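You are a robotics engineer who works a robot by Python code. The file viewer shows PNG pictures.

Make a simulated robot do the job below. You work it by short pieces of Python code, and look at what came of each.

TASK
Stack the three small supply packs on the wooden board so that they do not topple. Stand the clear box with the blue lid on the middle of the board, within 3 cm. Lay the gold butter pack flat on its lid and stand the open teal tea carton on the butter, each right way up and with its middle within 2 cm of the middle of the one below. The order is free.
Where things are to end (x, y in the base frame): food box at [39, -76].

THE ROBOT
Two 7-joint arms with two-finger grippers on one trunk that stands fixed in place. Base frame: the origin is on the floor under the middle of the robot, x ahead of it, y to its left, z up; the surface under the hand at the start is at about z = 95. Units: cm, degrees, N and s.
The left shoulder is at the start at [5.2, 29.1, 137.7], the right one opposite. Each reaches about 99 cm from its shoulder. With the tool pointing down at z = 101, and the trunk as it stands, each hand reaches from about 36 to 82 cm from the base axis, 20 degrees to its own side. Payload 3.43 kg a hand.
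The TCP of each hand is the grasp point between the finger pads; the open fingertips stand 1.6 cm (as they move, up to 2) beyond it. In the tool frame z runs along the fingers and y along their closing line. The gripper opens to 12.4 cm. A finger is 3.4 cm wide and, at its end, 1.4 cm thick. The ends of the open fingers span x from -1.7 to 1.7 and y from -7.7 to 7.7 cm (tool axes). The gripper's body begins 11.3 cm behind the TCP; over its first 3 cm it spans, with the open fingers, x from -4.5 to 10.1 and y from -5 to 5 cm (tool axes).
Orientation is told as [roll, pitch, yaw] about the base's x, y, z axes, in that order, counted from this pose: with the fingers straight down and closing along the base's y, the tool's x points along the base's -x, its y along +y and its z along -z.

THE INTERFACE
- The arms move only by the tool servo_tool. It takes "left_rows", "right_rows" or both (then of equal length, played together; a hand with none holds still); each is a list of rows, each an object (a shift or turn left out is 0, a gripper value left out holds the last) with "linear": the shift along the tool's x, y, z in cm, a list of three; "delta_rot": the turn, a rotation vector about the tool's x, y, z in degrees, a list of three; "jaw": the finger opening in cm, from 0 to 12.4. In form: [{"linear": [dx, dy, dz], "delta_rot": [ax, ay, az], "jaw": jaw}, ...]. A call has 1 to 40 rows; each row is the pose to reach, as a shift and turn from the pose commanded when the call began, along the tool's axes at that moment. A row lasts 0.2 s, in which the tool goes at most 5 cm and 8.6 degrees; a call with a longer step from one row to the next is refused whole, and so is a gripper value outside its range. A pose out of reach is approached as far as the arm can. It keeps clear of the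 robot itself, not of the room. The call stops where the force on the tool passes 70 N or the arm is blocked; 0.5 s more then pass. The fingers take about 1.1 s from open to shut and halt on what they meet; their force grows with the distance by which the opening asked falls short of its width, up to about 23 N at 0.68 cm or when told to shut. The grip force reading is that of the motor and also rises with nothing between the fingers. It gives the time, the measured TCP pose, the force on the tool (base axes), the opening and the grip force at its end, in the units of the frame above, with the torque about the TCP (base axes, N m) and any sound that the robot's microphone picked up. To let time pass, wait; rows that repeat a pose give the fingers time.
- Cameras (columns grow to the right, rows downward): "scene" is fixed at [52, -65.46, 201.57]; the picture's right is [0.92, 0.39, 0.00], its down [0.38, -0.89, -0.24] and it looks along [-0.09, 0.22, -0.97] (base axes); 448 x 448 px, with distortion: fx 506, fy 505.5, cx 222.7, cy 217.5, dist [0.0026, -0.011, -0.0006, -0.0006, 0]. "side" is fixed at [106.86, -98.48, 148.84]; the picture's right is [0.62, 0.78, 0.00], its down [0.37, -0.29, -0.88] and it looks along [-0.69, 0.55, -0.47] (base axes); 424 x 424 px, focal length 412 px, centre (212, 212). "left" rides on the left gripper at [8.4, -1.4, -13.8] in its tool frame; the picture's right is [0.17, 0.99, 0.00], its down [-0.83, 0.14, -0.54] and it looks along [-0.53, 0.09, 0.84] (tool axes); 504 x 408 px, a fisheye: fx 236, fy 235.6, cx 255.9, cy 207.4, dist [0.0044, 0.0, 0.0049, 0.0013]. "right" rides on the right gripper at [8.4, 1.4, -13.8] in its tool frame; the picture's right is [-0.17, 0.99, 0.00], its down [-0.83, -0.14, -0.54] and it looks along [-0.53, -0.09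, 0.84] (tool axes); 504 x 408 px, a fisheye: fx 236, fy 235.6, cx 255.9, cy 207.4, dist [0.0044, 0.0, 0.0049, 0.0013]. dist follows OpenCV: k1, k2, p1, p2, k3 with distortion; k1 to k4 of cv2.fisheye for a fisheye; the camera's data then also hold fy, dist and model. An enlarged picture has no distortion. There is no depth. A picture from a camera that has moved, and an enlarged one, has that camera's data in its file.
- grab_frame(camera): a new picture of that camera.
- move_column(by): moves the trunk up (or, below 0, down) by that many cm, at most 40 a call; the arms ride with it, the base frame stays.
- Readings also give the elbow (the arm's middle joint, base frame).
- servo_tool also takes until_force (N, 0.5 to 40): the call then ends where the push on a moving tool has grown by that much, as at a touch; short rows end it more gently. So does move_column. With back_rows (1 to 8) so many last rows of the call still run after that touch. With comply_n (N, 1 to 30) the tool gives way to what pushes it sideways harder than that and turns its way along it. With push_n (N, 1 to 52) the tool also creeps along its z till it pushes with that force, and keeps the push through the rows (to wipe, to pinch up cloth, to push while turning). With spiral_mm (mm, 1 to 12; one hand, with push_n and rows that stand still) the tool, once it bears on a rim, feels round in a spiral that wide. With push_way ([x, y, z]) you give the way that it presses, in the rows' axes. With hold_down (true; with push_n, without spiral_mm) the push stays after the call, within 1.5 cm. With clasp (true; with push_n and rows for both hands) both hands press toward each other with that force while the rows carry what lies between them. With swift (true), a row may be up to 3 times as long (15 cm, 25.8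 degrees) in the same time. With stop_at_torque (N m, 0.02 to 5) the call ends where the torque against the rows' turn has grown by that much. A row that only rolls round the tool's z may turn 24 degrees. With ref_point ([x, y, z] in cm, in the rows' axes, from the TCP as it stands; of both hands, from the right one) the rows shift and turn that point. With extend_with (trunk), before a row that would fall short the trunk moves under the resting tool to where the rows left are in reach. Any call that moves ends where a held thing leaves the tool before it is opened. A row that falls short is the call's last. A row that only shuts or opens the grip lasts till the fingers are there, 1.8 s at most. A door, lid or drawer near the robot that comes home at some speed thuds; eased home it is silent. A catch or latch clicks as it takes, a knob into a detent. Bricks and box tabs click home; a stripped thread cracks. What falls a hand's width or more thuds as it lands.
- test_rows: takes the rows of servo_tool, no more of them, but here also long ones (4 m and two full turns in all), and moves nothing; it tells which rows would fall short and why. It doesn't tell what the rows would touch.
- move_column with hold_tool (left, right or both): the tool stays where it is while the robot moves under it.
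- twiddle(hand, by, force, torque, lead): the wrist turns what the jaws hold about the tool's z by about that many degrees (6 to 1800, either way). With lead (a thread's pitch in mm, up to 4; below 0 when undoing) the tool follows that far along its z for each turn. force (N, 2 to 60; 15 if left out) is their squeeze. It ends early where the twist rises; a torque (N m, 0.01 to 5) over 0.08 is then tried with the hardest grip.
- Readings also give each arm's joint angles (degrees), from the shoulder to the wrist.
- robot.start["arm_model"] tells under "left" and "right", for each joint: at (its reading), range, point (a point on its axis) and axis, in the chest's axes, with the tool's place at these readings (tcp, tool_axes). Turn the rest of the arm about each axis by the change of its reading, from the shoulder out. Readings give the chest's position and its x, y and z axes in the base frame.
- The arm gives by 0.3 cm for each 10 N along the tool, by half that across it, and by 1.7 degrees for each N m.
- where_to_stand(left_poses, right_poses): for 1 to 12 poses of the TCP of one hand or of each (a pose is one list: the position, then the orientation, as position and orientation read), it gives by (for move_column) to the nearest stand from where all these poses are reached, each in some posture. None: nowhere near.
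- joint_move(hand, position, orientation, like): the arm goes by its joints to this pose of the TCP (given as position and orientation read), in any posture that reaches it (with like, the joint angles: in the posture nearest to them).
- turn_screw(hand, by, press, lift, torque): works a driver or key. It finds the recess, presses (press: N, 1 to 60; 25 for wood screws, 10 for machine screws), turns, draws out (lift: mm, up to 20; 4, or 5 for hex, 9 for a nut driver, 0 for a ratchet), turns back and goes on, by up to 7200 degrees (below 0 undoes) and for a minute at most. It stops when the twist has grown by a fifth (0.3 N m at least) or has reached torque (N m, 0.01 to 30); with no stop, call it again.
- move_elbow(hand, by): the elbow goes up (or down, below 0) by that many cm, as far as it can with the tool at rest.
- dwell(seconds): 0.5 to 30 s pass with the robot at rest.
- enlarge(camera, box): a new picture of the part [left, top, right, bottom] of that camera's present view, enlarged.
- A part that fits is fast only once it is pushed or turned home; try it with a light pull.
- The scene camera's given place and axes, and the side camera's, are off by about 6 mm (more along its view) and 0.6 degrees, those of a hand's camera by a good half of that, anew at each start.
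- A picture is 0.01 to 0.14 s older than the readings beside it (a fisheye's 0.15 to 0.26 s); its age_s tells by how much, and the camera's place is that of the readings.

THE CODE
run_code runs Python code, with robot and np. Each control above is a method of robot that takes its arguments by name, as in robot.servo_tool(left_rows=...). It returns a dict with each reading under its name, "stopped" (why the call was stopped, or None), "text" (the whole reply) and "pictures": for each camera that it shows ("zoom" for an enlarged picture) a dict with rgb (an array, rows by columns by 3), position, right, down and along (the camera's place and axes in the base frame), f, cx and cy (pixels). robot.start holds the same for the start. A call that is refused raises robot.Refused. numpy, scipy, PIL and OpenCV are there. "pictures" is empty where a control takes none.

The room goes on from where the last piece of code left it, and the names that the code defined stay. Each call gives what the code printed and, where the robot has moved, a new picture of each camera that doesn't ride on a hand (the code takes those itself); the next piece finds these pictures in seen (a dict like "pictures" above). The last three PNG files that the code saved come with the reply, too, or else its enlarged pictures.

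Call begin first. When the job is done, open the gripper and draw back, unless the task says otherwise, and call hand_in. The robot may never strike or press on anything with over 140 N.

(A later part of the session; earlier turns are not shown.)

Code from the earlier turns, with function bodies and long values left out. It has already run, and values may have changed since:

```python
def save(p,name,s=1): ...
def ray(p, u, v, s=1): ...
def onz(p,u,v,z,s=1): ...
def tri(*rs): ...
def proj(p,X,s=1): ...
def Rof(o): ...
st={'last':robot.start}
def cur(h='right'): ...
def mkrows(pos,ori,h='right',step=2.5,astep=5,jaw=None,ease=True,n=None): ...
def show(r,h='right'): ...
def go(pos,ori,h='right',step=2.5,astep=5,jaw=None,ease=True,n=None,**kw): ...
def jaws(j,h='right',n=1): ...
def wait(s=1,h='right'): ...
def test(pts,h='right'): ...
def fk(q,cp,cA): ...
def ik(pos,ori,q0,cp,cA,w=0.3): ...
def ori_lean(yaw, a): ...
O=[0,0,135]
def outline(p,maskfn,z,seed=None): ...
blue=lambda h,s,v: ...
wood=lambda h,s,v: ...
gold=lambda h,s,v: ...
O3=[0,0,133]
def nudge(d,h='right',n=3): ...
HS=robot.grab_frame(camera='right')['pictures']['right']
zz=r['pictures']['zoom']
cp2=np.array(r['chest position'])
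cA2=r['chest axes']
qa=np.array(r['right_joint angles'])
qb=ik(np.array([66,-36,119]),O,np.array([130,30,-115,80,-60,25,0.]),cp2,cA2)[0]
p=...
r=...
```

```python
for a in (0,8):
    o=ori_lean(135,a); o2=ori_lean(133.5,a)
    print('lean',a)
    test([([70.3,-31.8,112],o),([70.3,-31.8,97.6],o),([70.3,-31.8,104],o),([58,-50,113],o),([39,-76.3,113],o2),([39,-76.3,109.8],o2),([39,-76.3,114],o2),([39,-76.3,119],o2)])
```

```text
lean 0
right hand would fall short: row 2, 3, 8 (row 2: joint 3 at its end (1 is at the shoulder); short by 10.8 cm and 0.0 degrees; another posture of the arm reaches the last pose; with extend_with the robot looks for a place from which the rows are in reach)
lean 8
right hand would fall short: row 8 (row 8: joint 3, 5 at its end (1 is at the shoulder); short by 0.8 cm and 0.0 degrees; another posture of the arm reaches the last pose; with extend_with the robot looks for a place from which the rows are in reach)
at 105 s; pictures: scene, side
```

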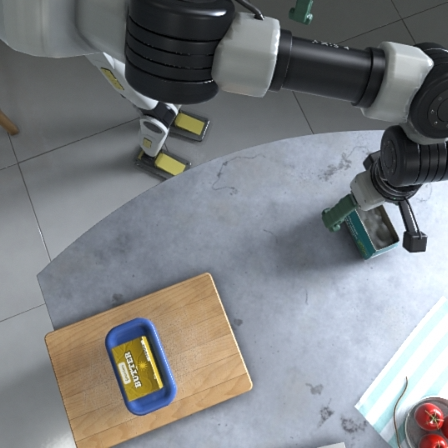

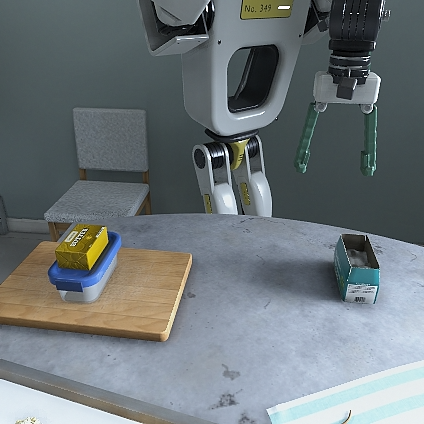

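```python
cp2=np.array(st['last']['chest position']);cA2=st['last']['chest axes']
for a in (8,12):
  print(a); q=np.array(st['last']['right_joint angles'])
  for p in [[70.3,-31.8,112],[70.3,-31.8,97.8],[70.3,-31.8,104],[58,-50,113],[48,-64,113],[39,-76.3,113],[39,-76.3,110],[39,-76.3,114],[39,-76.3,118]]:
    q,e,m,el=ik(np.array(p),ori_lean(135,a),q,cp2,cA2); print(p,q.round(0),round(e,2),round(m,1),el)
OT=ori_lean(135,9)
go([70.3,-31.8,112],OT,step=1.8,jaw=10.5)
print(st['last']['right_joint angles'])
HT=robot.grab_frame(camera='right')['pictures']['right']; save(HT,'h.png',2)
```

```text
8
[70.3, -31.8, 112] [ 108.   10. -128.   39.  -71.   26.  -13.] 0.02 13.4 [ 39.14 -33.25 147.97]
[70.3, -31.8, 97.8] [  92.    4. -135.   23.  -59.   29.  -12.] 0.07 12.4 [ 39.   -29.23 137.  ]
[70.3, -31.8, 104] [  98.    8. -124.   30.  -68.   21.  -17.] 0.02 15.7 [ 39.45 -31.79 141.69]
[58, -50, 113] [ 118.   45. -124.   78.  -71.   10.  -13.] 0.01 13.1 [ 28.82 -54.65 151.72]
[48, -64, 113] [ 124.   67. -125.   84.  -76.    4.  -29.] 0.01 8.4 [ 17.5  -63.53 149.44]
[39, -76.3, 113] [ 124.   82. -118.   76.  -82.   -1.  -52.] 0.02 2.0 [  8.85 -66.84 145.84]
[39, -76.3, 110] [ 114.   83. -112.   76.  -78.   -2.  -51.] 0.02 6.0 [  8.96 -66.86 144.76]
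[39, -76.3, 114] [ 127.   82. -120.   76.  -83.   -1.  -52.] 0.03 0.8 [  8.85 -66.81 146.23]
[39, -76.3, 118] [ 150.   79. -142.   77.  -84.    4.  -51.] 0.07 0.0 [  8.87 -66.45 149.52]
12
[70.3, -31.8, 112] [ 109.   12. -125.   46.  -70.   17.   -9.] 0.01 13.7 [ 38.86 -34.81 148.67]
[70.3, -31.8, 97.8] [  91.    7. -115.   26.  -66.    8.  -20.] 0.02 18.0 [ 38.95 -31.12 137.03]
[70.3, -31.8, 104] [  99.   11. -118.   39.  -69.   10.  -14.] 0.01 15.2 [ 39.26 -33.98 142.28]
[58, -50, 113] [ 118.   47. -123.   83.  -71.    4.  -10.] 0.01 13.3 [ 28.25 -55.28 151.61]
[48, -64, 113] [ 123.   70. -122.   89.  -75.   -2.  -27.] 0.01 8.7 [ 16.3  -64.18 148.76]
[39, -76.3, 113] [ 116.   86. -107.   82.  -81.   -7.  -50.] 0.02 2.8 [  6.94 -67.23 144.65]
[39, -76.3, 110] [ 106.   86. -102.   82.  -77.   -7.  -50.] 0.02 7.4 [  7.02 -67.23 143.89]
[39, -76.3, 114] [ 120.   86. -109.   82.  -83.   -6.  -50.] 0.03 1.3 [  6.96 -67.22 144.93]
[39, -76.3, 118] [ 155.   82. -143.   82.  -84.   -2.  -48.] 0.11 0.0 [  7.02 -66.99 148.07]
t 107.4 stop None pos [70.4, -31.77, 111.98] ori [0.2, 8.8, 135.0] F [-0.3, 0.4, -0.6] M [0.02, 0.03, 0.01] w 10.42 g 0.0
[109.9, 10.1, -132.5, 43.5, -66.8, 27.7, -7.9]
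at 107 s; pictures: scene, side, h.png
```

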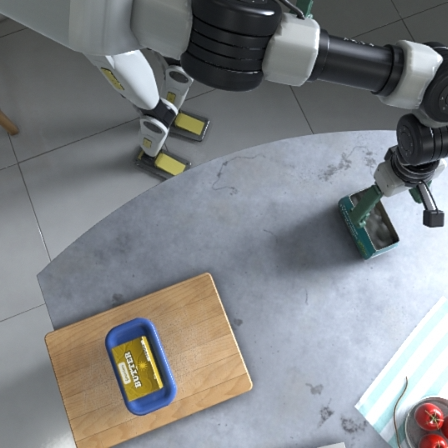

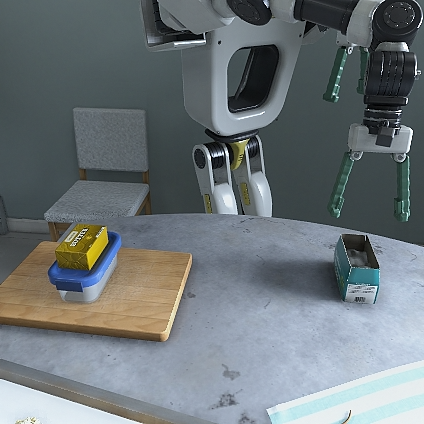

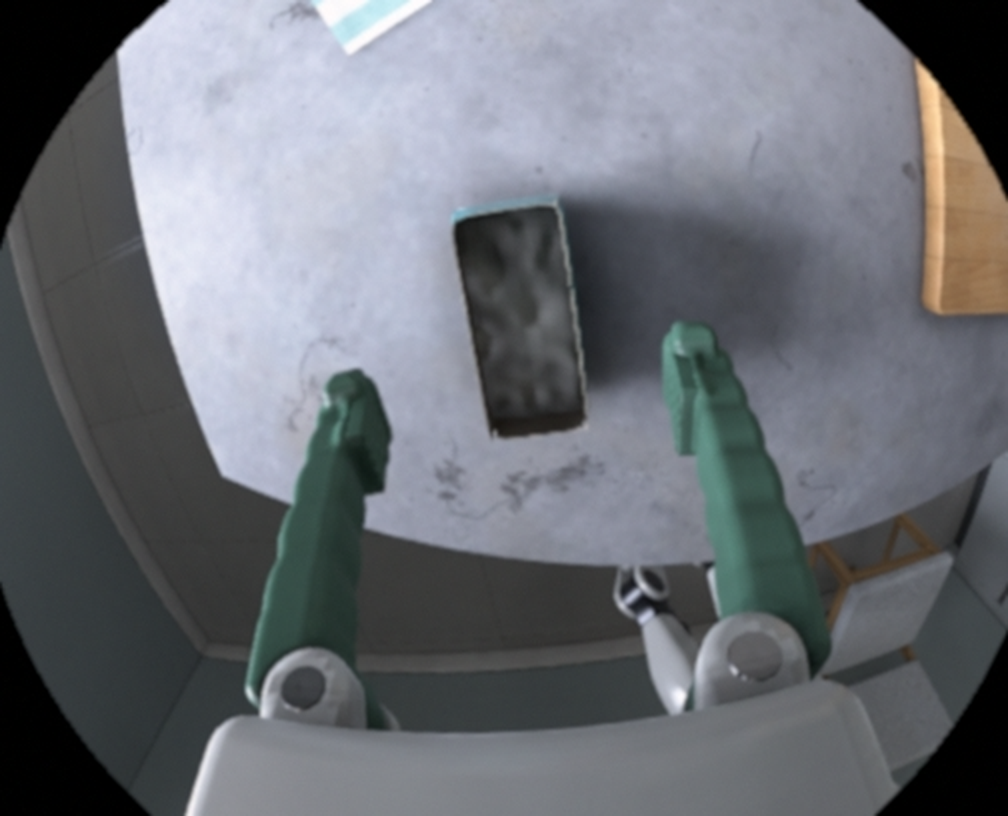

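```python
C=np.array([onz(HT,u,v,102.9,2) for u,v in [(453,224),(555,205),(587,428),(491,437)]]); print(C,C.mean(0))
d=(C[0]+C[1]-C[2]-C[3]); print(np.degrees(np.arctan2(d[1],d[0])),np.linalg.norm(d)/2)
T=np.array([[64.17,-28.69],[67.91,-24.98],[76.48,-33.65],[72.93,-37.32]]); print(T.mean(0)); d=T[2]+T[3]-T[0]-T[1]; print(np.degrees(np.arctan2(d[1],d[0])))
c=C.mean(0)[:2]+np.array([0.15,0.2])
OT=ori_lean(134.7,8)
go([c[0],c[1],106],OT,step=1.2)
H=robot.grab_frame(camera='right')['pictures']['right']; save(H,'h.png',2)
r=robot.enlarge(camera='side',box=[300,190,420,310]); zz=r['pictures']['zoom']; save(zz,'f.png',2)
```

```text
[[ 76.34 -34.69 102.9 ]
 [ 72.75 -38.41 102.9 ]
 [ 63.93 -29.73 102.9 ]
 [ 68.03 -26.04 102.9 ]] [ 70.26 -32.22 102.9 ]
-45.334589458537955 12.183009171825391
[ 70.37 -31.16]
-44.950364627334615
t 109.4 stop None pos [70.4, -32.01, 105.79] ori [-0.3, 8.2, 134.5] F [0.6, -0.4, 0.1] M [-0.02, -0.01, -0.02] w 10.42 g 0.2
at 109 s; pictures: scene, side, h.png, f.png
```

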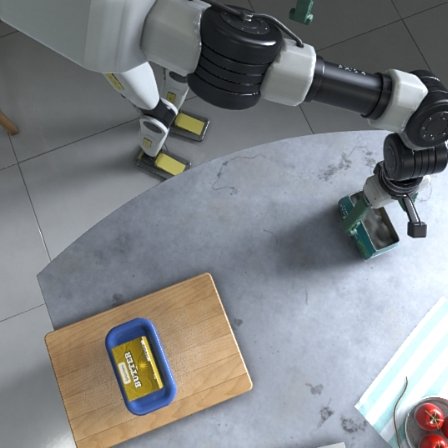

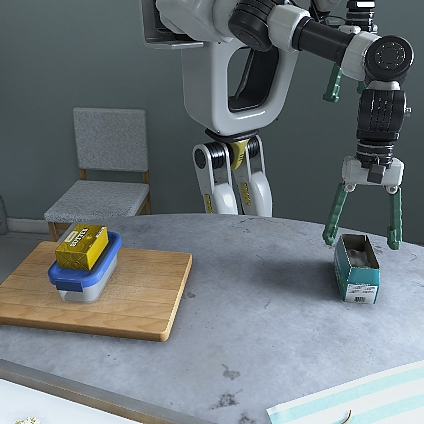

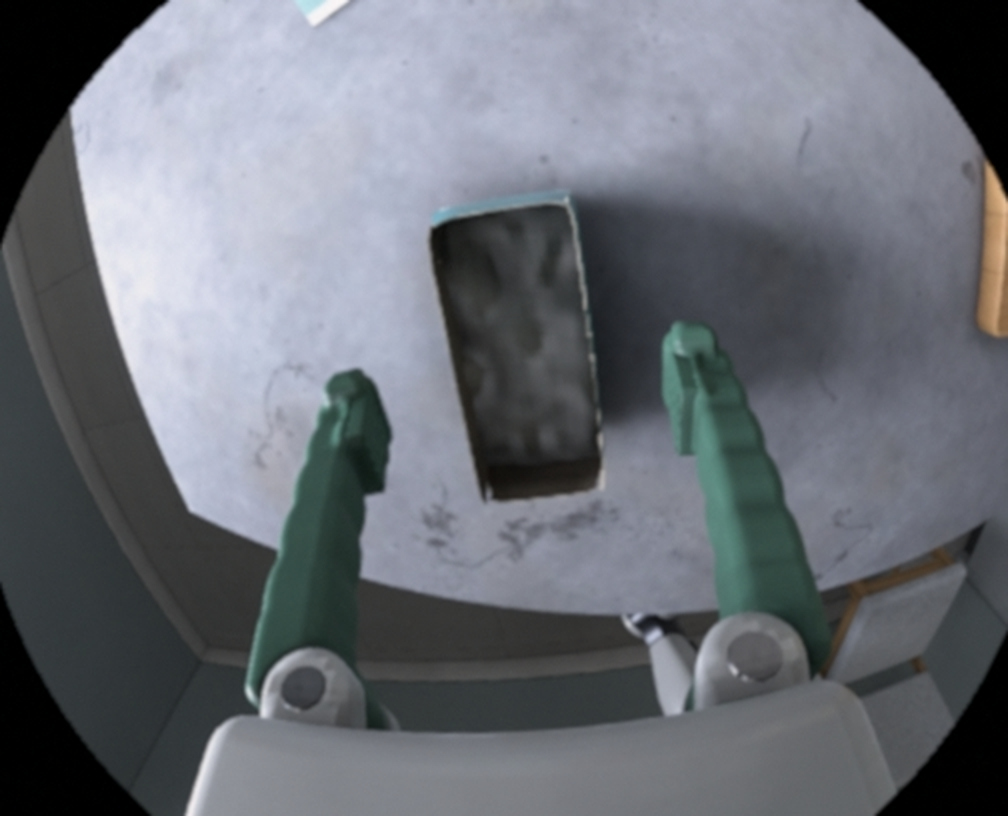

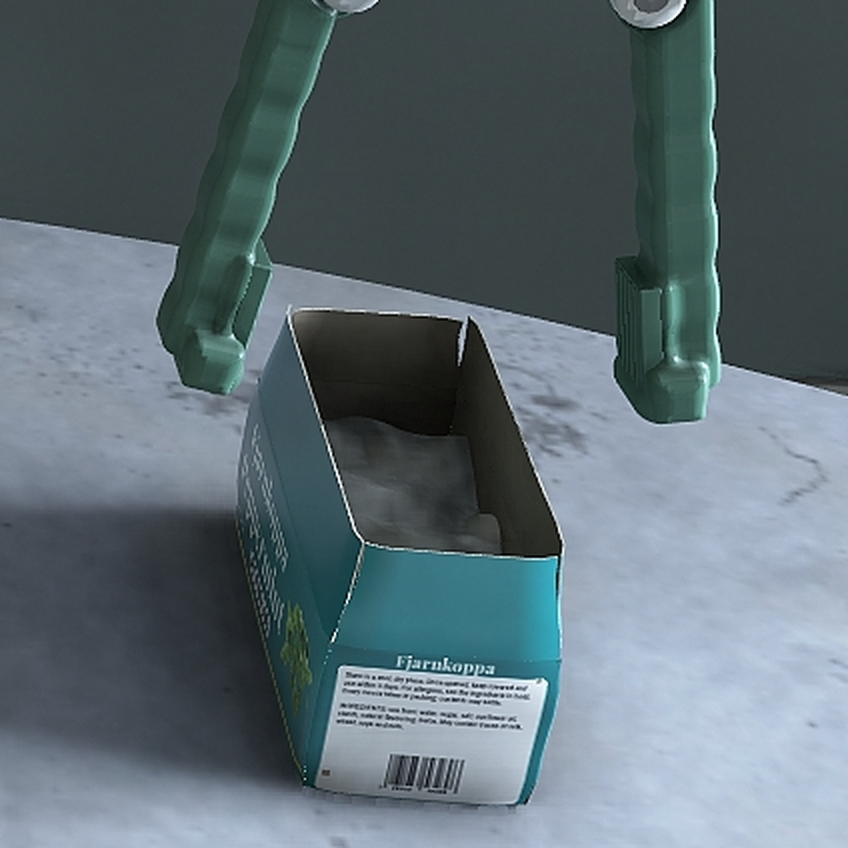

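```python
go([70.32,-31.92,98.1],OT,step=0.8,until_force=5)
print(st['last']['right_joint angles'])
H=robot.grab_frame(camera='right')['pictures']['right']; save(H,'h.png',2)
r=robot.enlarge(camera='side',box=[300,200,420,320]); zz=r['pictures']['zoom']; save(zz,'f.png',2)
```

```text
t 113.5 stop None pos [70.23, -31.95, 98.18] ori [0.2, 8.0, 135.0] F [-0.7, 0.0, -0.8] M [-0.03, -0.02, -0.03] w 10.42 g 0.1
[92.5, 3.9, -134.5, 23.4, -59.9, 29.1, -12.2]
at 114 s; pictures: scene, side, h.png, f.png
```

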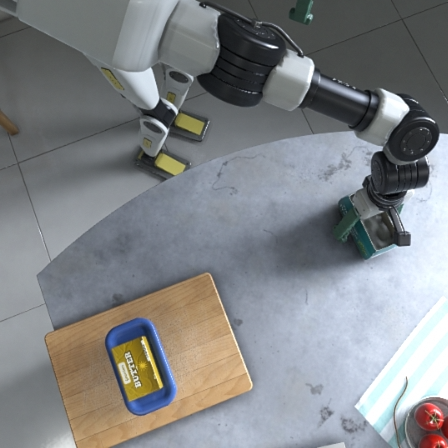

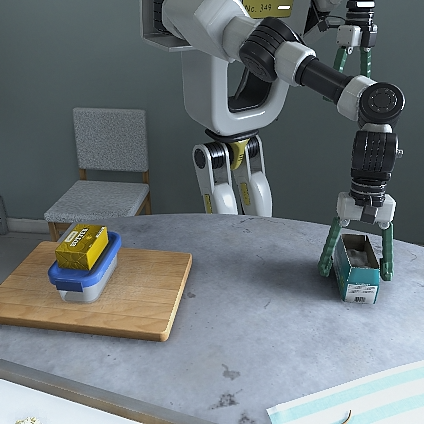

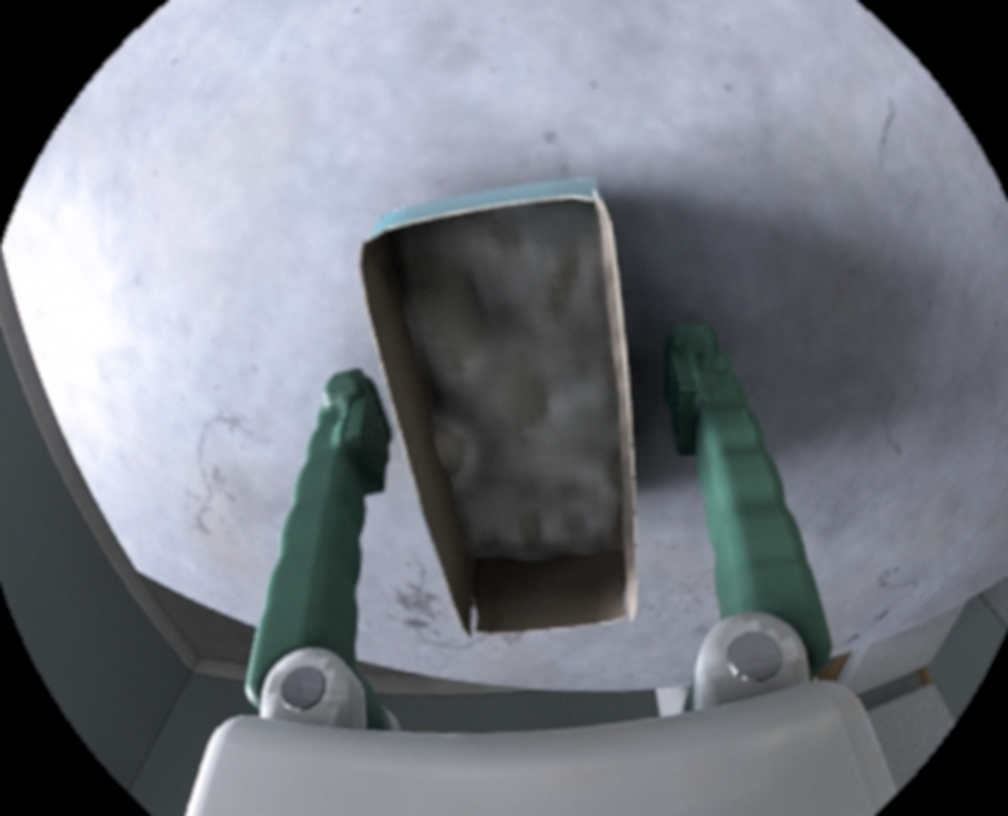

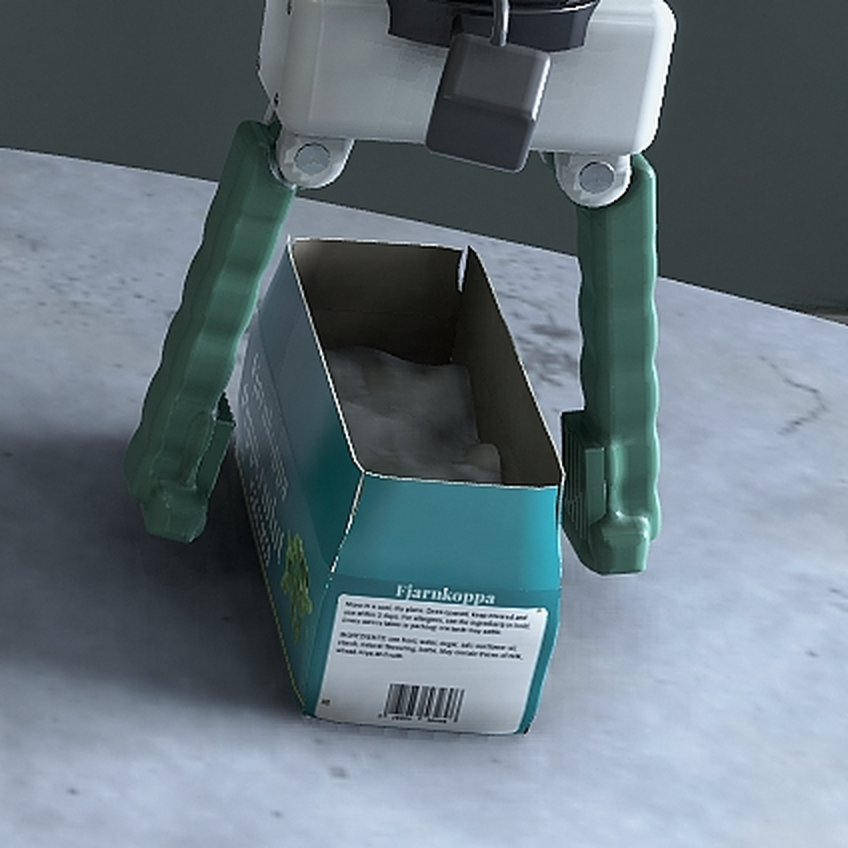

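```python
HT2=H
r=robot.servo_tool(right_rows=[{'jaw':j} for j in (9.5,8.6,7.8,7.2,7.2,7.2)]); st['last']=r; show(r)
for j in (6.85,6.5,6.15,5.8,5.45):
    if r['right_grip_force']>4: break
    r=jaws(j,n=3)
H=robot.grab_frame(camera='right')['pictures']['right']; save(H,'h.png',2)
r=robot.enlarge(camera='side',box=[300,200,420,320]); zz=r['pictures']['zoom']; save(zz,'f.png',2)
```

```text
t 115.5 stop None pos [70.24, -31.95, 98.19] ori [0.2, 8.0, 135.0] F [0.3, 0.7, 0.5] M [0.0, -0.02, 0.0] w 7.18 g 0.1
t 116.3 stop None pos [70.24, -31.95, 98.19] ori [0.2, 8.0, 135.0] F [-0.3, 0.6, 0.3] M [0.01, -0.02, -0.01] w 6.85 g 0.0
t 117.1 stop None pos [70.24, -31.96, 98.19] ori [0.2, 8.0, 135.0] F [-0.7, 0.4, 0.2] M [0.03, 0.01, 0.05] w 6.59 g 2.4
t 118.1 stop None pos [70.24, -31.96, 98.19] ori [0.2, 8.0, 135.0] F [-0.5, -0.3, 0.7] M [0.1, 0.1, 0.09] w 6.52 g 11.3
at 118 s; pictures: scene, side, h.png, f.png
```

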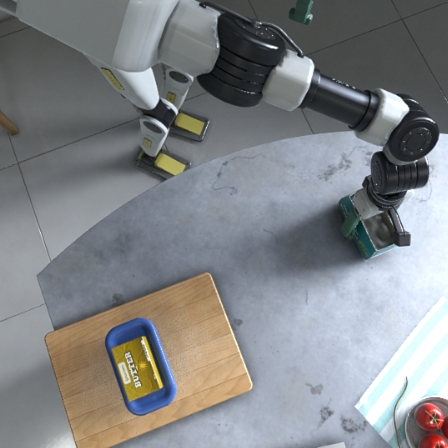

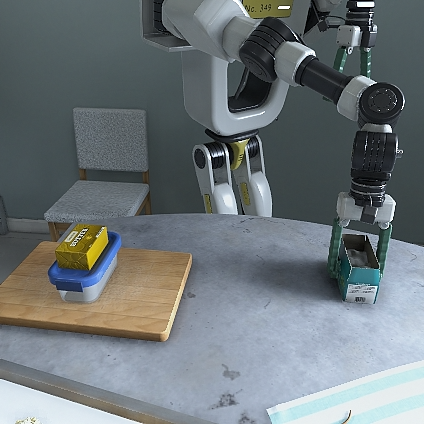

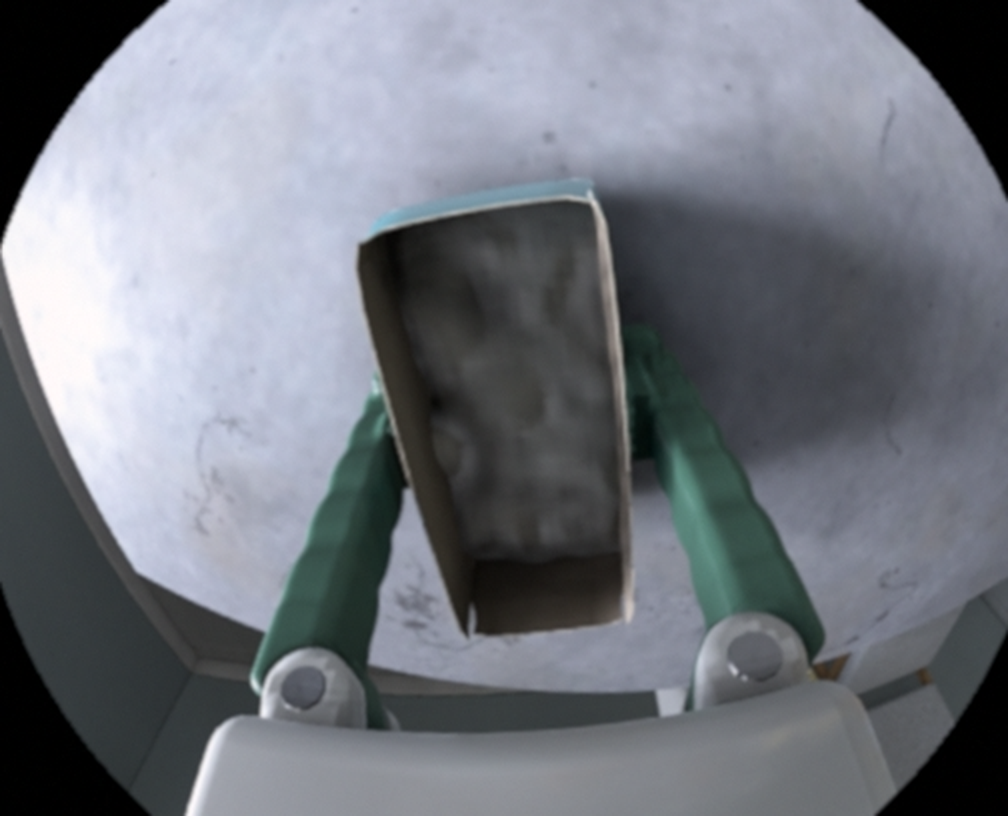

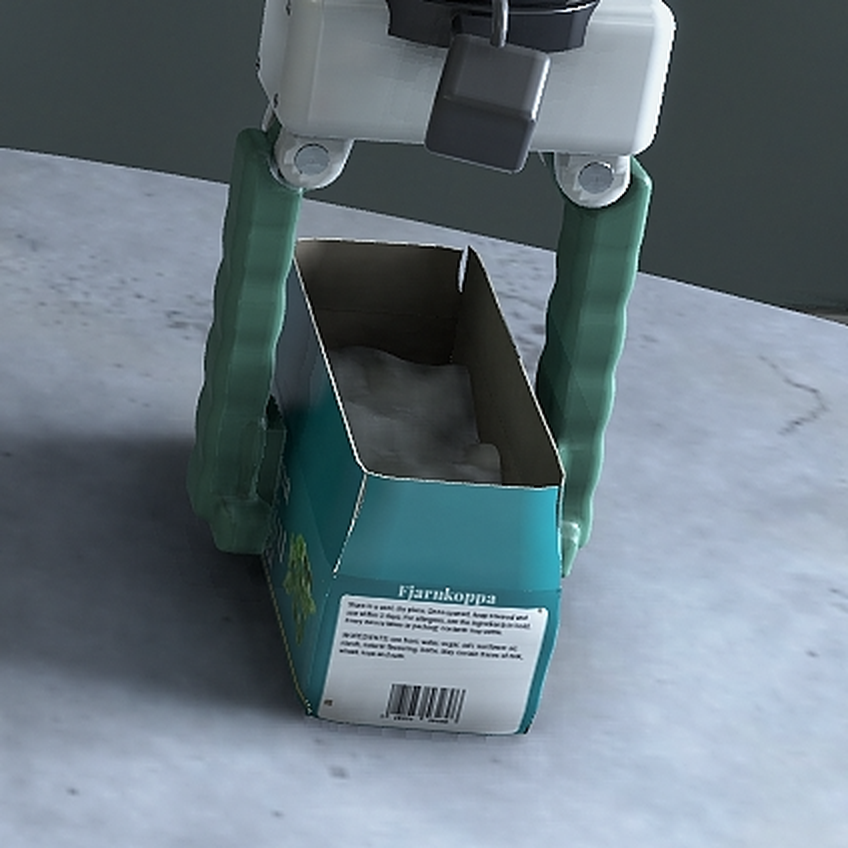

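```python
HT3=H; pg,Rg=cur()
OT=ori_lean(135,8)
go([70.1,-32.1,102],OT,step=0.6)
wait(1)
H=robot.grab_frame(camera='right')['pictures']['right']; save(H,'h.png',2)
r=robot.enlarge(camera='side',box=[300,190,420,310]); zz=r['pictures']['zoom']; save(zz,'f.png',2)
OT2=ori_lean(133.8,8)
test([([68,-36,108],OT),([57,-52,113.5],OT),([38.9,-76.3,113],OT2),([38.9,-76.3,110],OT2),([38.9,-76.3,117],OT2),([33,-70,118],OT2)])
```

```text
t 120.5 stop None pos [70.28, -32.14, 102.11] ori [0.2, 8.0, 135.0] F [-0.5, 0.0, -1.7] M [-0.01, 0.01, 0.01] w 6.52 g 11.2
t 121.5 stop None pos [70.28, -32.16, 102.1] ori [0.2, 8.0, 135.0] F [0.9, 0.0, -1.4] M [0.01, 0.01, 0.03] w 6.52 g 11.1
right hand would fall short: row 6 (row 6: joint 3, 5 at its end (1 is at the shoulder); short by 8.2 cm and 0.0 degrees; another posture of the arm reaches the last pose; with extend_with the robot looks for a place from which the rows are in reach)
at 122 s; pictures: scene, side, h.png, f.png
```

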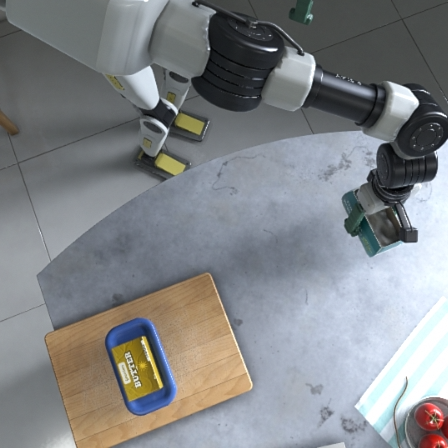

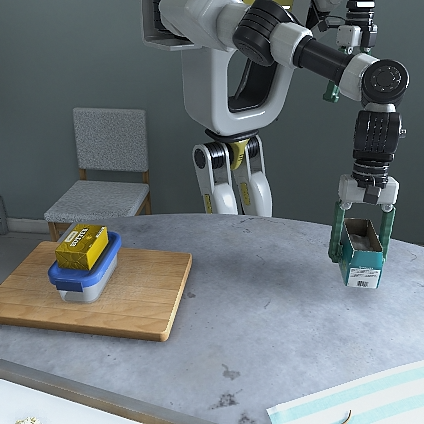

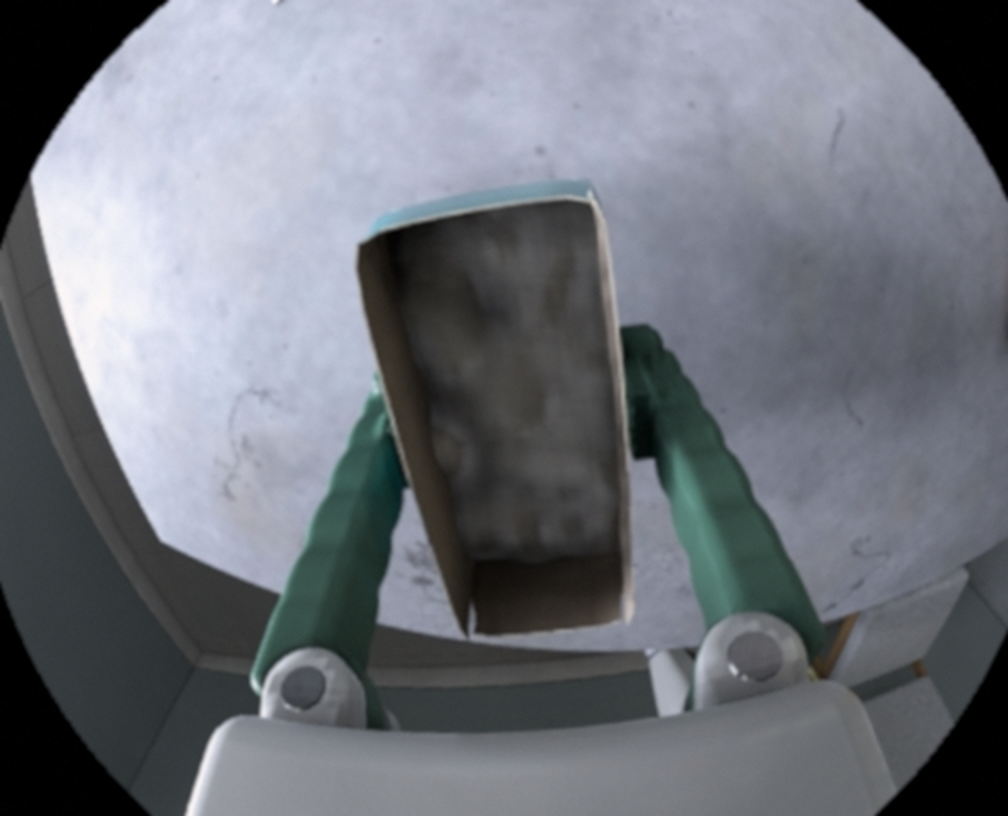

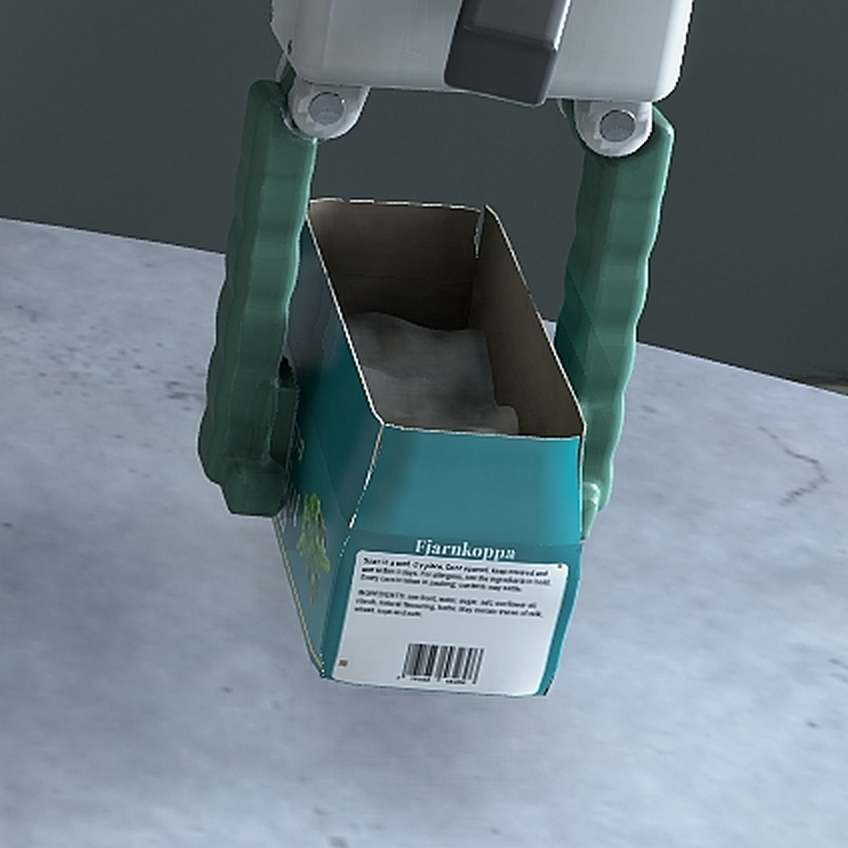

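```python
base=[([68,-36,108],OT),([57,-52,113.5],OT),([38.9,-76.3,113],OT2),([38.9,-76.3,110.5],OT2)]
test(base+[([38.9,-76.3,116],OT2),([41,-78.5,119],OT2),([43,-80.5,121],ori_lean(133.8,14))])
test(base+[([38.9,-76.3,116],OT2),([40,-77.4,119.5],ori_lean(133.8,14)),([45,-70,121],ori_lean(133.8,10)),([55,-55,122],O)])
test(base+[([38.9,-76.3,117.5],OT2),([42,-73,119],OT2),([48,-66,120],OT2),([55,-55,122],O)])
test(base+[([38.9,-76.3,113],OT2),([48,-85.5,113],OT2),([58,-75,115],OT2),([55,-55,122],O)])
```

```text
every row is in reach
every row is in reach
every row is in reach
every row is in reach
at 122 s; pictures: scene, side
```

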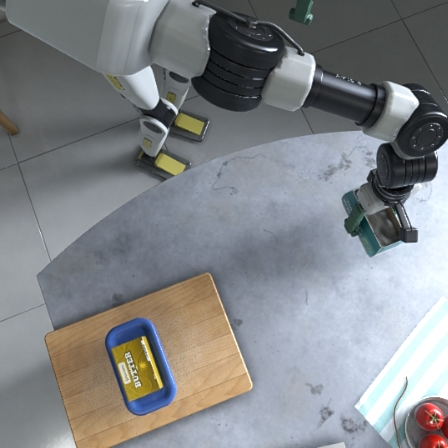

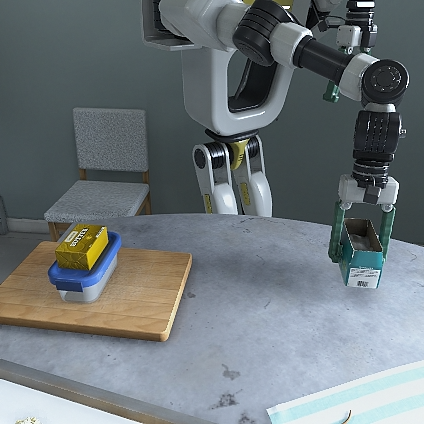

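```python
go([67,-37,111],OT,step=1.6)
go([57,-52,113.8],OT,step=1.8)
go([47,-66,113.8],OT2,step=1.6)
print(st['last']['right_joint angles'])
H=robot.grab_frame(camera='right')['pictures']['right']; save(H,'h.png',2)
r=robot.enlarge(camera='side',box=[30,140,200,310]); zz=r['pictures']['zoom']; save(zz,'f.png',2)
```

```text
t 124.0 stop None pos [66.94, -36.84, 110.89] ori [-0.1, 7.7, 134.9] F [-0.2, -0.1, -1.3] M [0.02, 0.06, -0.02] w 6.52 g 11.2
t 127.9 stop None pos [56.88, -52.02, 113.76] ori [-0.1, 8.3, 134.9] F [-0.5, -0.7, -1.0] M [-0.03, 0.03, 0.01] w 6.52 g 10.9
t 131.7 stop None pos [46.92, -66.1, 113.75] ori [0.2, 8.1, 134.0] F [0.9, -0.1, -1.1] M [-0.01, -0.02, -0.01] w 6.52 g 10.8
[128.5, 68.8, -128.9, 84.0, -75.9, 4.4, -30.8]
at 132 s; pictures: scene, side, h.png, f.png
```

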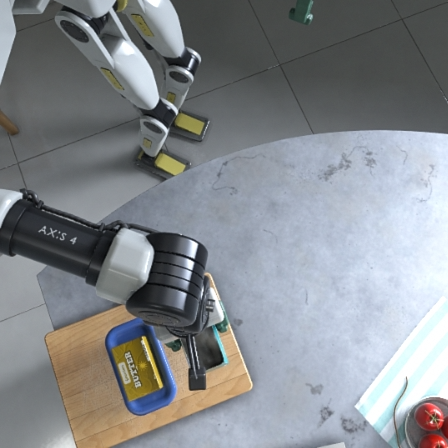

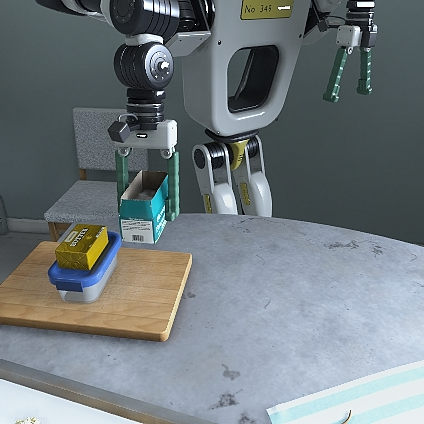

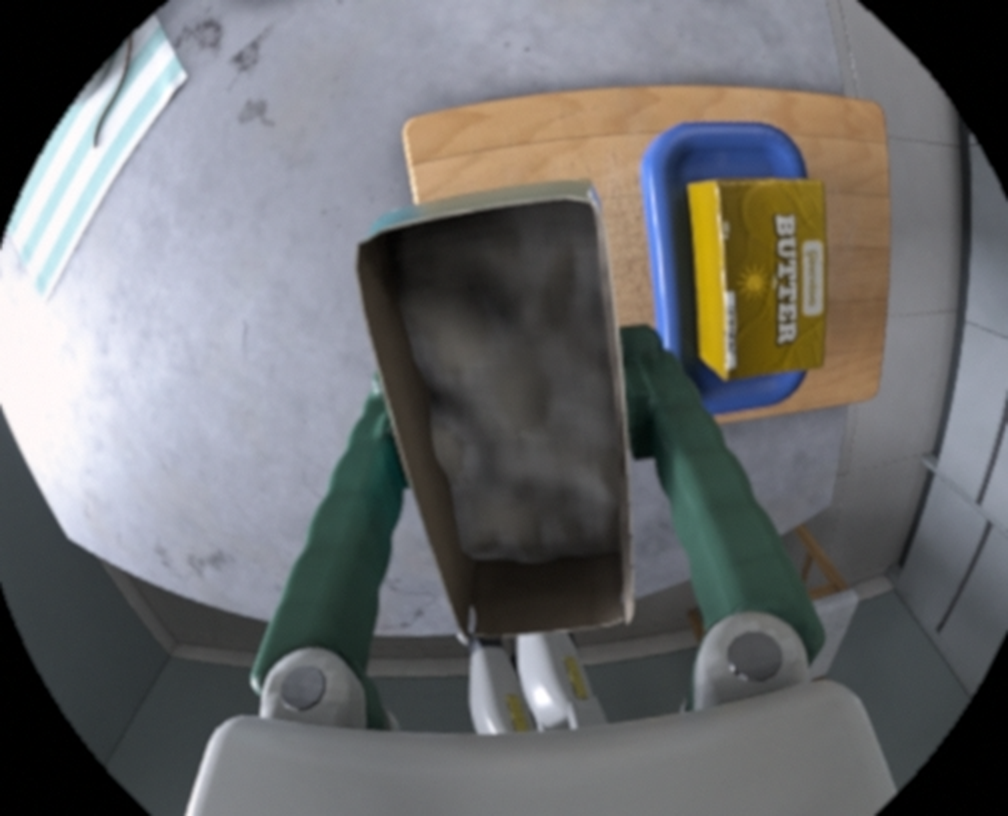

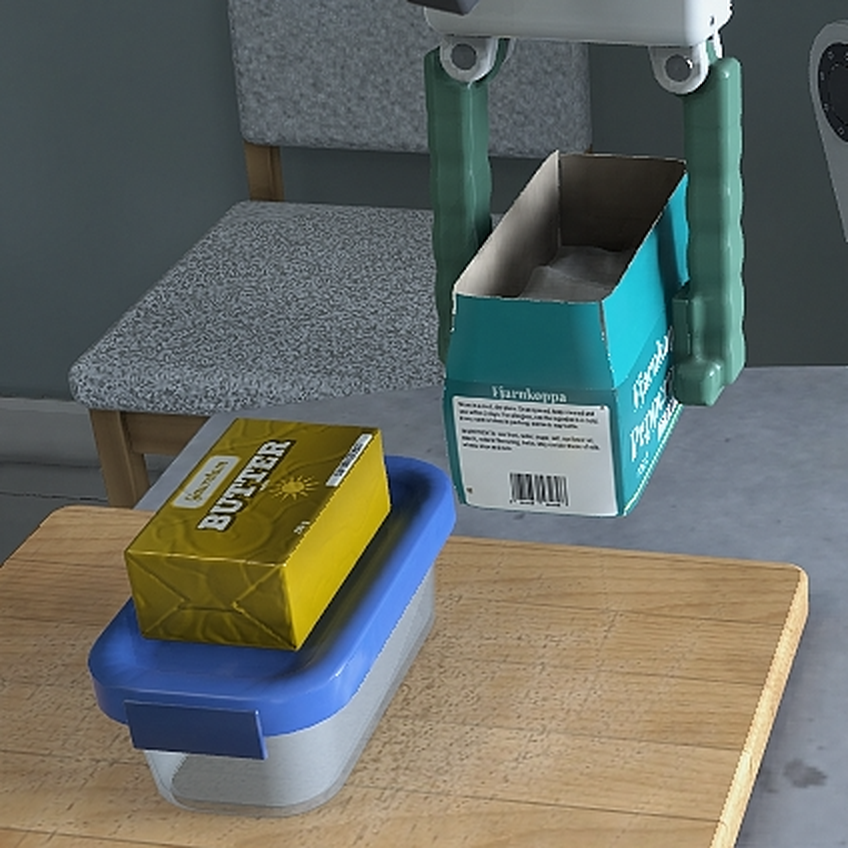

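```python
Ct=np.array([onz(HT3,u,v,102.9,2) for u,v in [(360,245),(597,200),(632,620),(468,636)]]); print(Ct,Ct.mean(0),pg)
d=(Ct[0]+Ct[1]-Ct[2]-Ct[3]); print(np.degrees(np.arctan2(d[1],d[0])),np.linalg.norm(d)/2)
Cb=np.array([onz(H,u,v,107.4,2) for u,v in [(718,181),(824,181),(823,368),(726,381)]]); print(Cb,Cb.mean(0))
Cb2=np.array([onz(HS,u,v,107.4,2) for u,v in [(434,227),(563,203),(587,387),(478,403)]]); print(Cb2,Cb2.mean(0))
off=Ct.mean(0)[:2]-pg[:2]; print('off',off)
go([38.9,-76.25,113.3],OT2,step=1.2)
print(st['last']['right_joint angles'])
H=robot.grab_frame(camera='right')['pictures']['right']; save(H,'h.png',2)
r=robot.enlarge(camera='side',box=[15,165,155,305]); zz=r['pictures']['zoom']; save(zz,'f.png',2)
```

```text
[[ 76.49 -34.77 102.9 ]
 [ 72.77 -38.53 102.9 ]
 [ 63.69 -29.55 102.9 ]
 [ 67.72 -25.71 102.9 ]] [ 70.17 -32.14 102.9 ] [ 70.24 -31.96  98.19]
-45.31296154568662 12.68561945604273
[[ 44.01 -78.24 107.4 ]
 [ 39.65 -82.43 107.4 ]
 [ 32.75 -75.22 107.4 ]
 [ 37.18 -71.01 107.4 ]] [ 38.4  -76.73 107.4 ]
[[ 44.47 -78.18 107.4 ]
 [ 40.07 -82.43 107.4 ]
 [ 33.2  -75.21 107.4 ]
 [ 37.62 -71.07 107.4 ]] [ 38.84 -76.72 107.4 ]
off [-0.07 -0.18]
t 135.6 stop None pos [38.9, -76.12, 113.28] ori [-0.1, 7.9, 133.7] F [0.4, 0.7, -2.1] M [0.0, -0.01, 0.01] w 6.52 g 11.3
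[137.6, 82.1, -132.1, 78.2, -80.9, 0.5, -48.9]
at 136 s; pictures: scene, side, h.png, f.png
```

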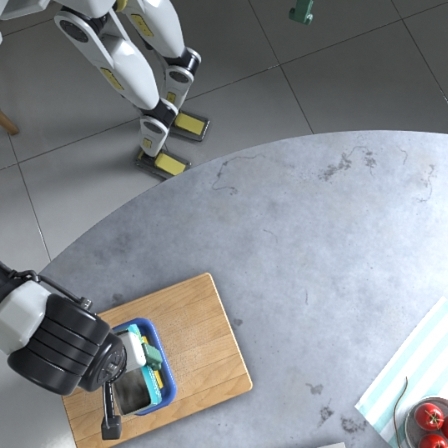

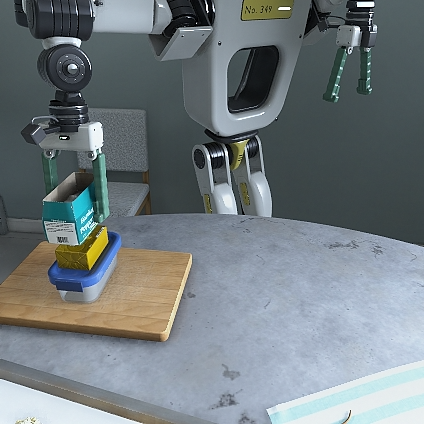

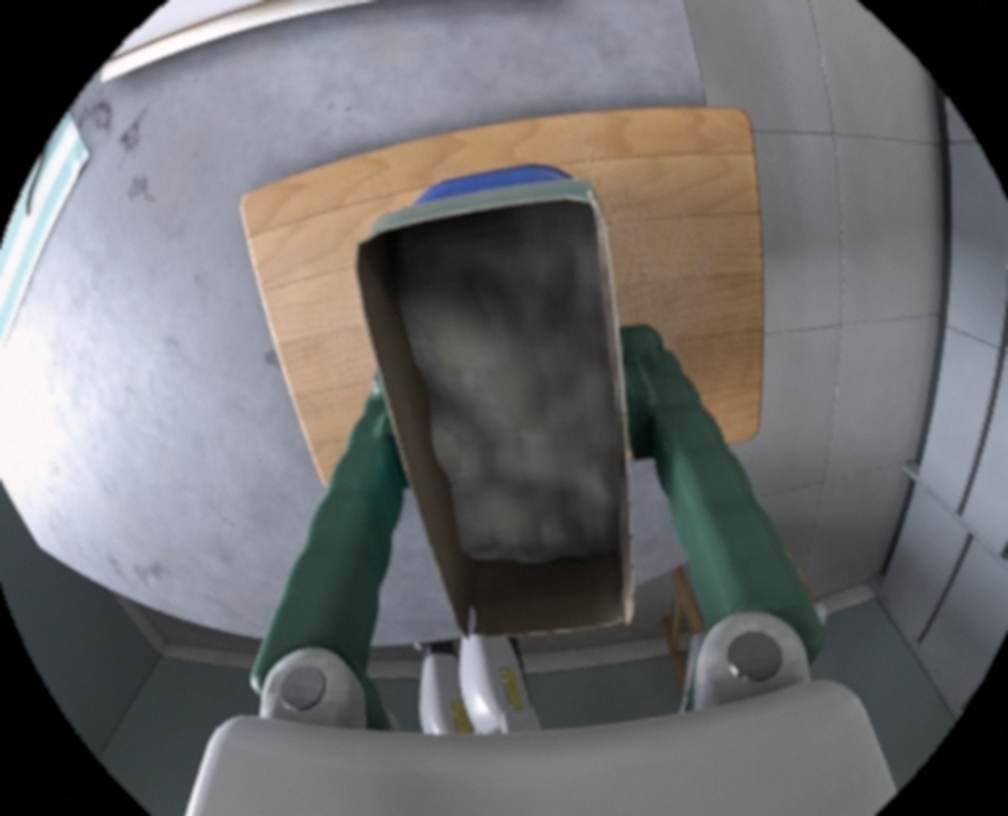

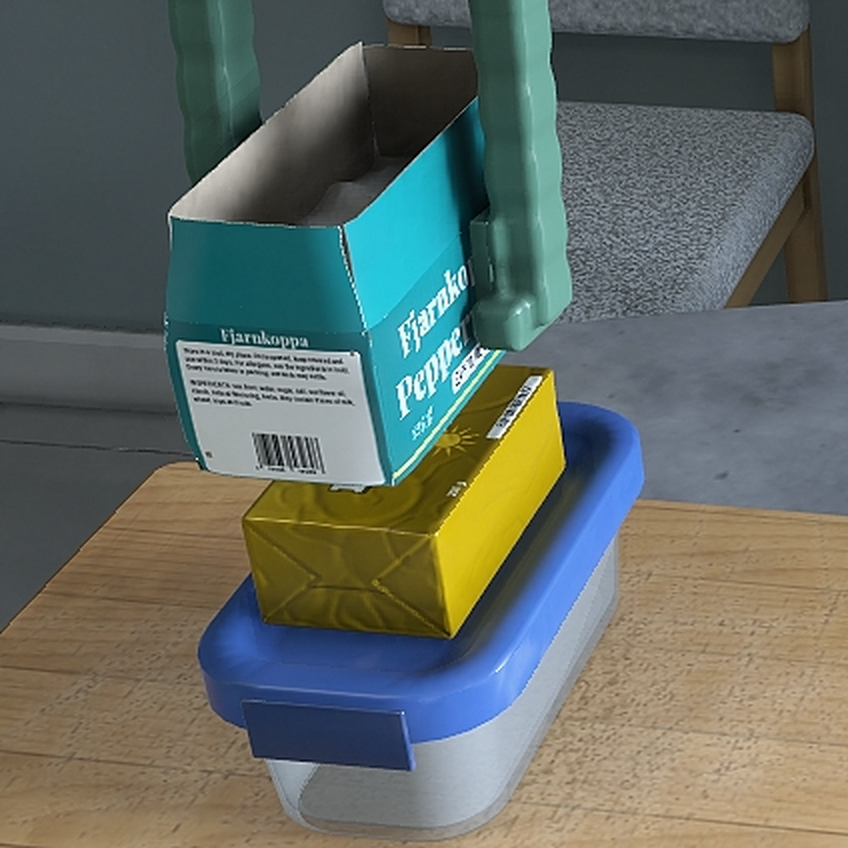

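```python
go([38.95,-76.3,111.5],OT2,step=0.5)
go([38.95,-76.3,109.9],OT2,step=0.1,ease=False,until_force=3)
wait(0.8)
print(st['last']['right_joint angles'])
r=robot.enlarge(camera='side',box=[15,165,155,305]); zz=r['pictures']['zoom']; save(zz,'f.png',2)
```

```text
t 137.0 stop None pos [39.15, -76.43, 111.54] ori [-0.1, 7.9, 133.7] F [0.0, -0.4, -0.9] M [0.0, -0.02, 0.01] w 6.52 g 11.3
t 139.6 stop stopped in row 10 (right hand): the force on the tool changed by as much as was asked; the commanded pose now lies on the row's line, as far along as the tool got pos [39.04, -76.38, 110.88] ori [-0.1, 7.9, 133.7] F [-1.1, -0.2, -0.4] M [-0.02, -0.01, -0.01] w 6.52 g 11.4
t 140.3 stop None pos [39.04, -76.39, 110.87] ori [0.0, 7.9, 133.7] F [-0.1, 1.3, -0.4] M [-0.04, 0.06, 0.02] w 6.52 g 10.9
[133.9, 82.1, -132.5, 78.1, -76.8, 0.8, -48.6]
at 140 s; pictures: scene, side, f.png
```

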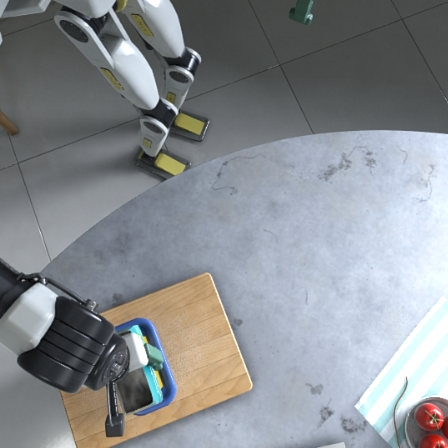

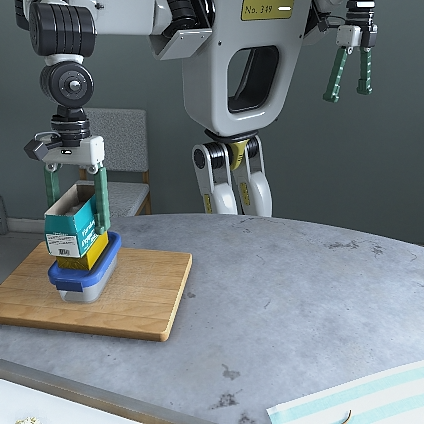

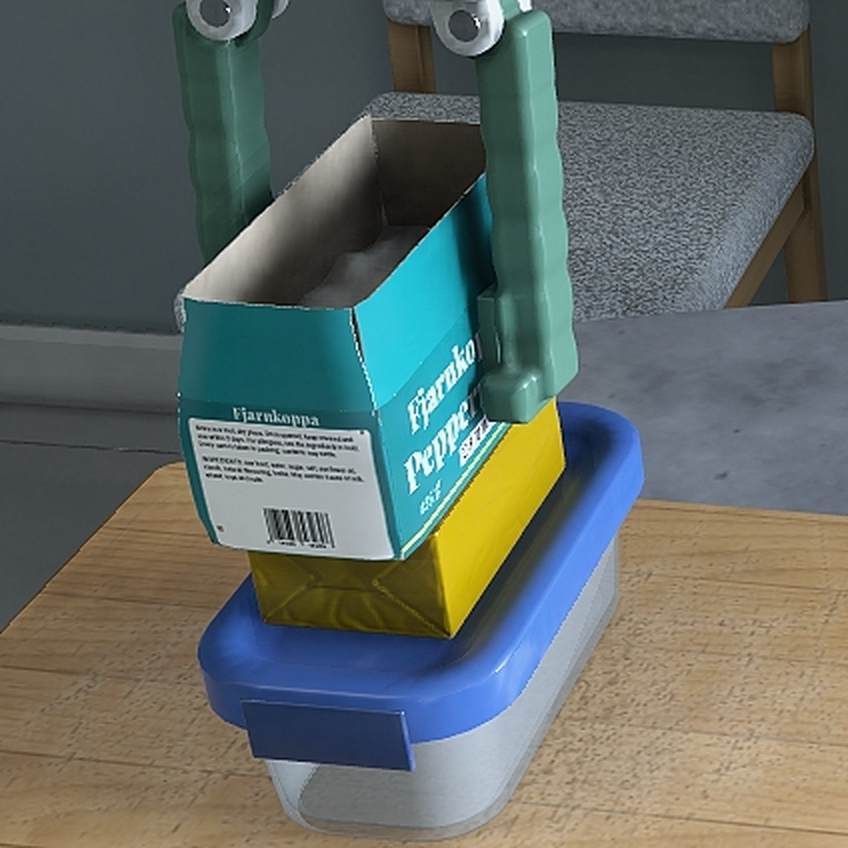

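```python
for i in range(4):
    r=nudge([0,0,-0.05],n=2)
    if r['right_contact_force'][2]>0.3: break
r=robot.servo_tool(right_rows=[{'jaw':j} for j in (6.6,7.0,7.5,8.2,9,10,11,12,12)]); st['last']=r; show(r)
wait(1.5)
H=robot.grab_frame(camera='right')['pictures']['right']; save(H,'h.png',2)
r=robot.enlarge(camera='side',box=[15,165,155,305]); zz=r['pictures']['zoom']; save(zz,'f.png',2)
p,_=cur()
test([([p[0],p[1],116],OT2),([40,-77.4,119.5],ori_lean(133.8,14)),([45,-70,121],ori_lean(133.8,10)),([55,-55,122],O)])
```

```text
t 141.4 stop None pos [39.05, -76.39, 110.88] ori [0.0, 7.9, 133.7] F [-0.4, -0.1, -0.4] M [-0.02, 0.05, 0.02] w 6.52 g 11.5
t 142.5 stop None pos [39.05, -76.38, 110.86] ori [0.1, 8.0, 133.7] F [0.4, -0.6, 2.2] M [-0.11, 0.05, 0.0] w 6.52 g 10.7
t 145.9 stop None pos [38.93, -76.36, 110.67] ori [-0.2, 8.2, 133.6] F [-0.7, 0.6, 0.1] M [0.02, 0.0, 0.0] w 12.0 g 0.0
t 147.4 stop None pos [38.93, -76.36, 110.67] ori [-0.2, 8.2, 133.6] F [0.0, -0.3, 0.2] M [-0.01, -0.01, 0.0] w 12.0 g 0.0
every row is in reach
at 147 s; pictures: scene, side, h.png, f.png
```

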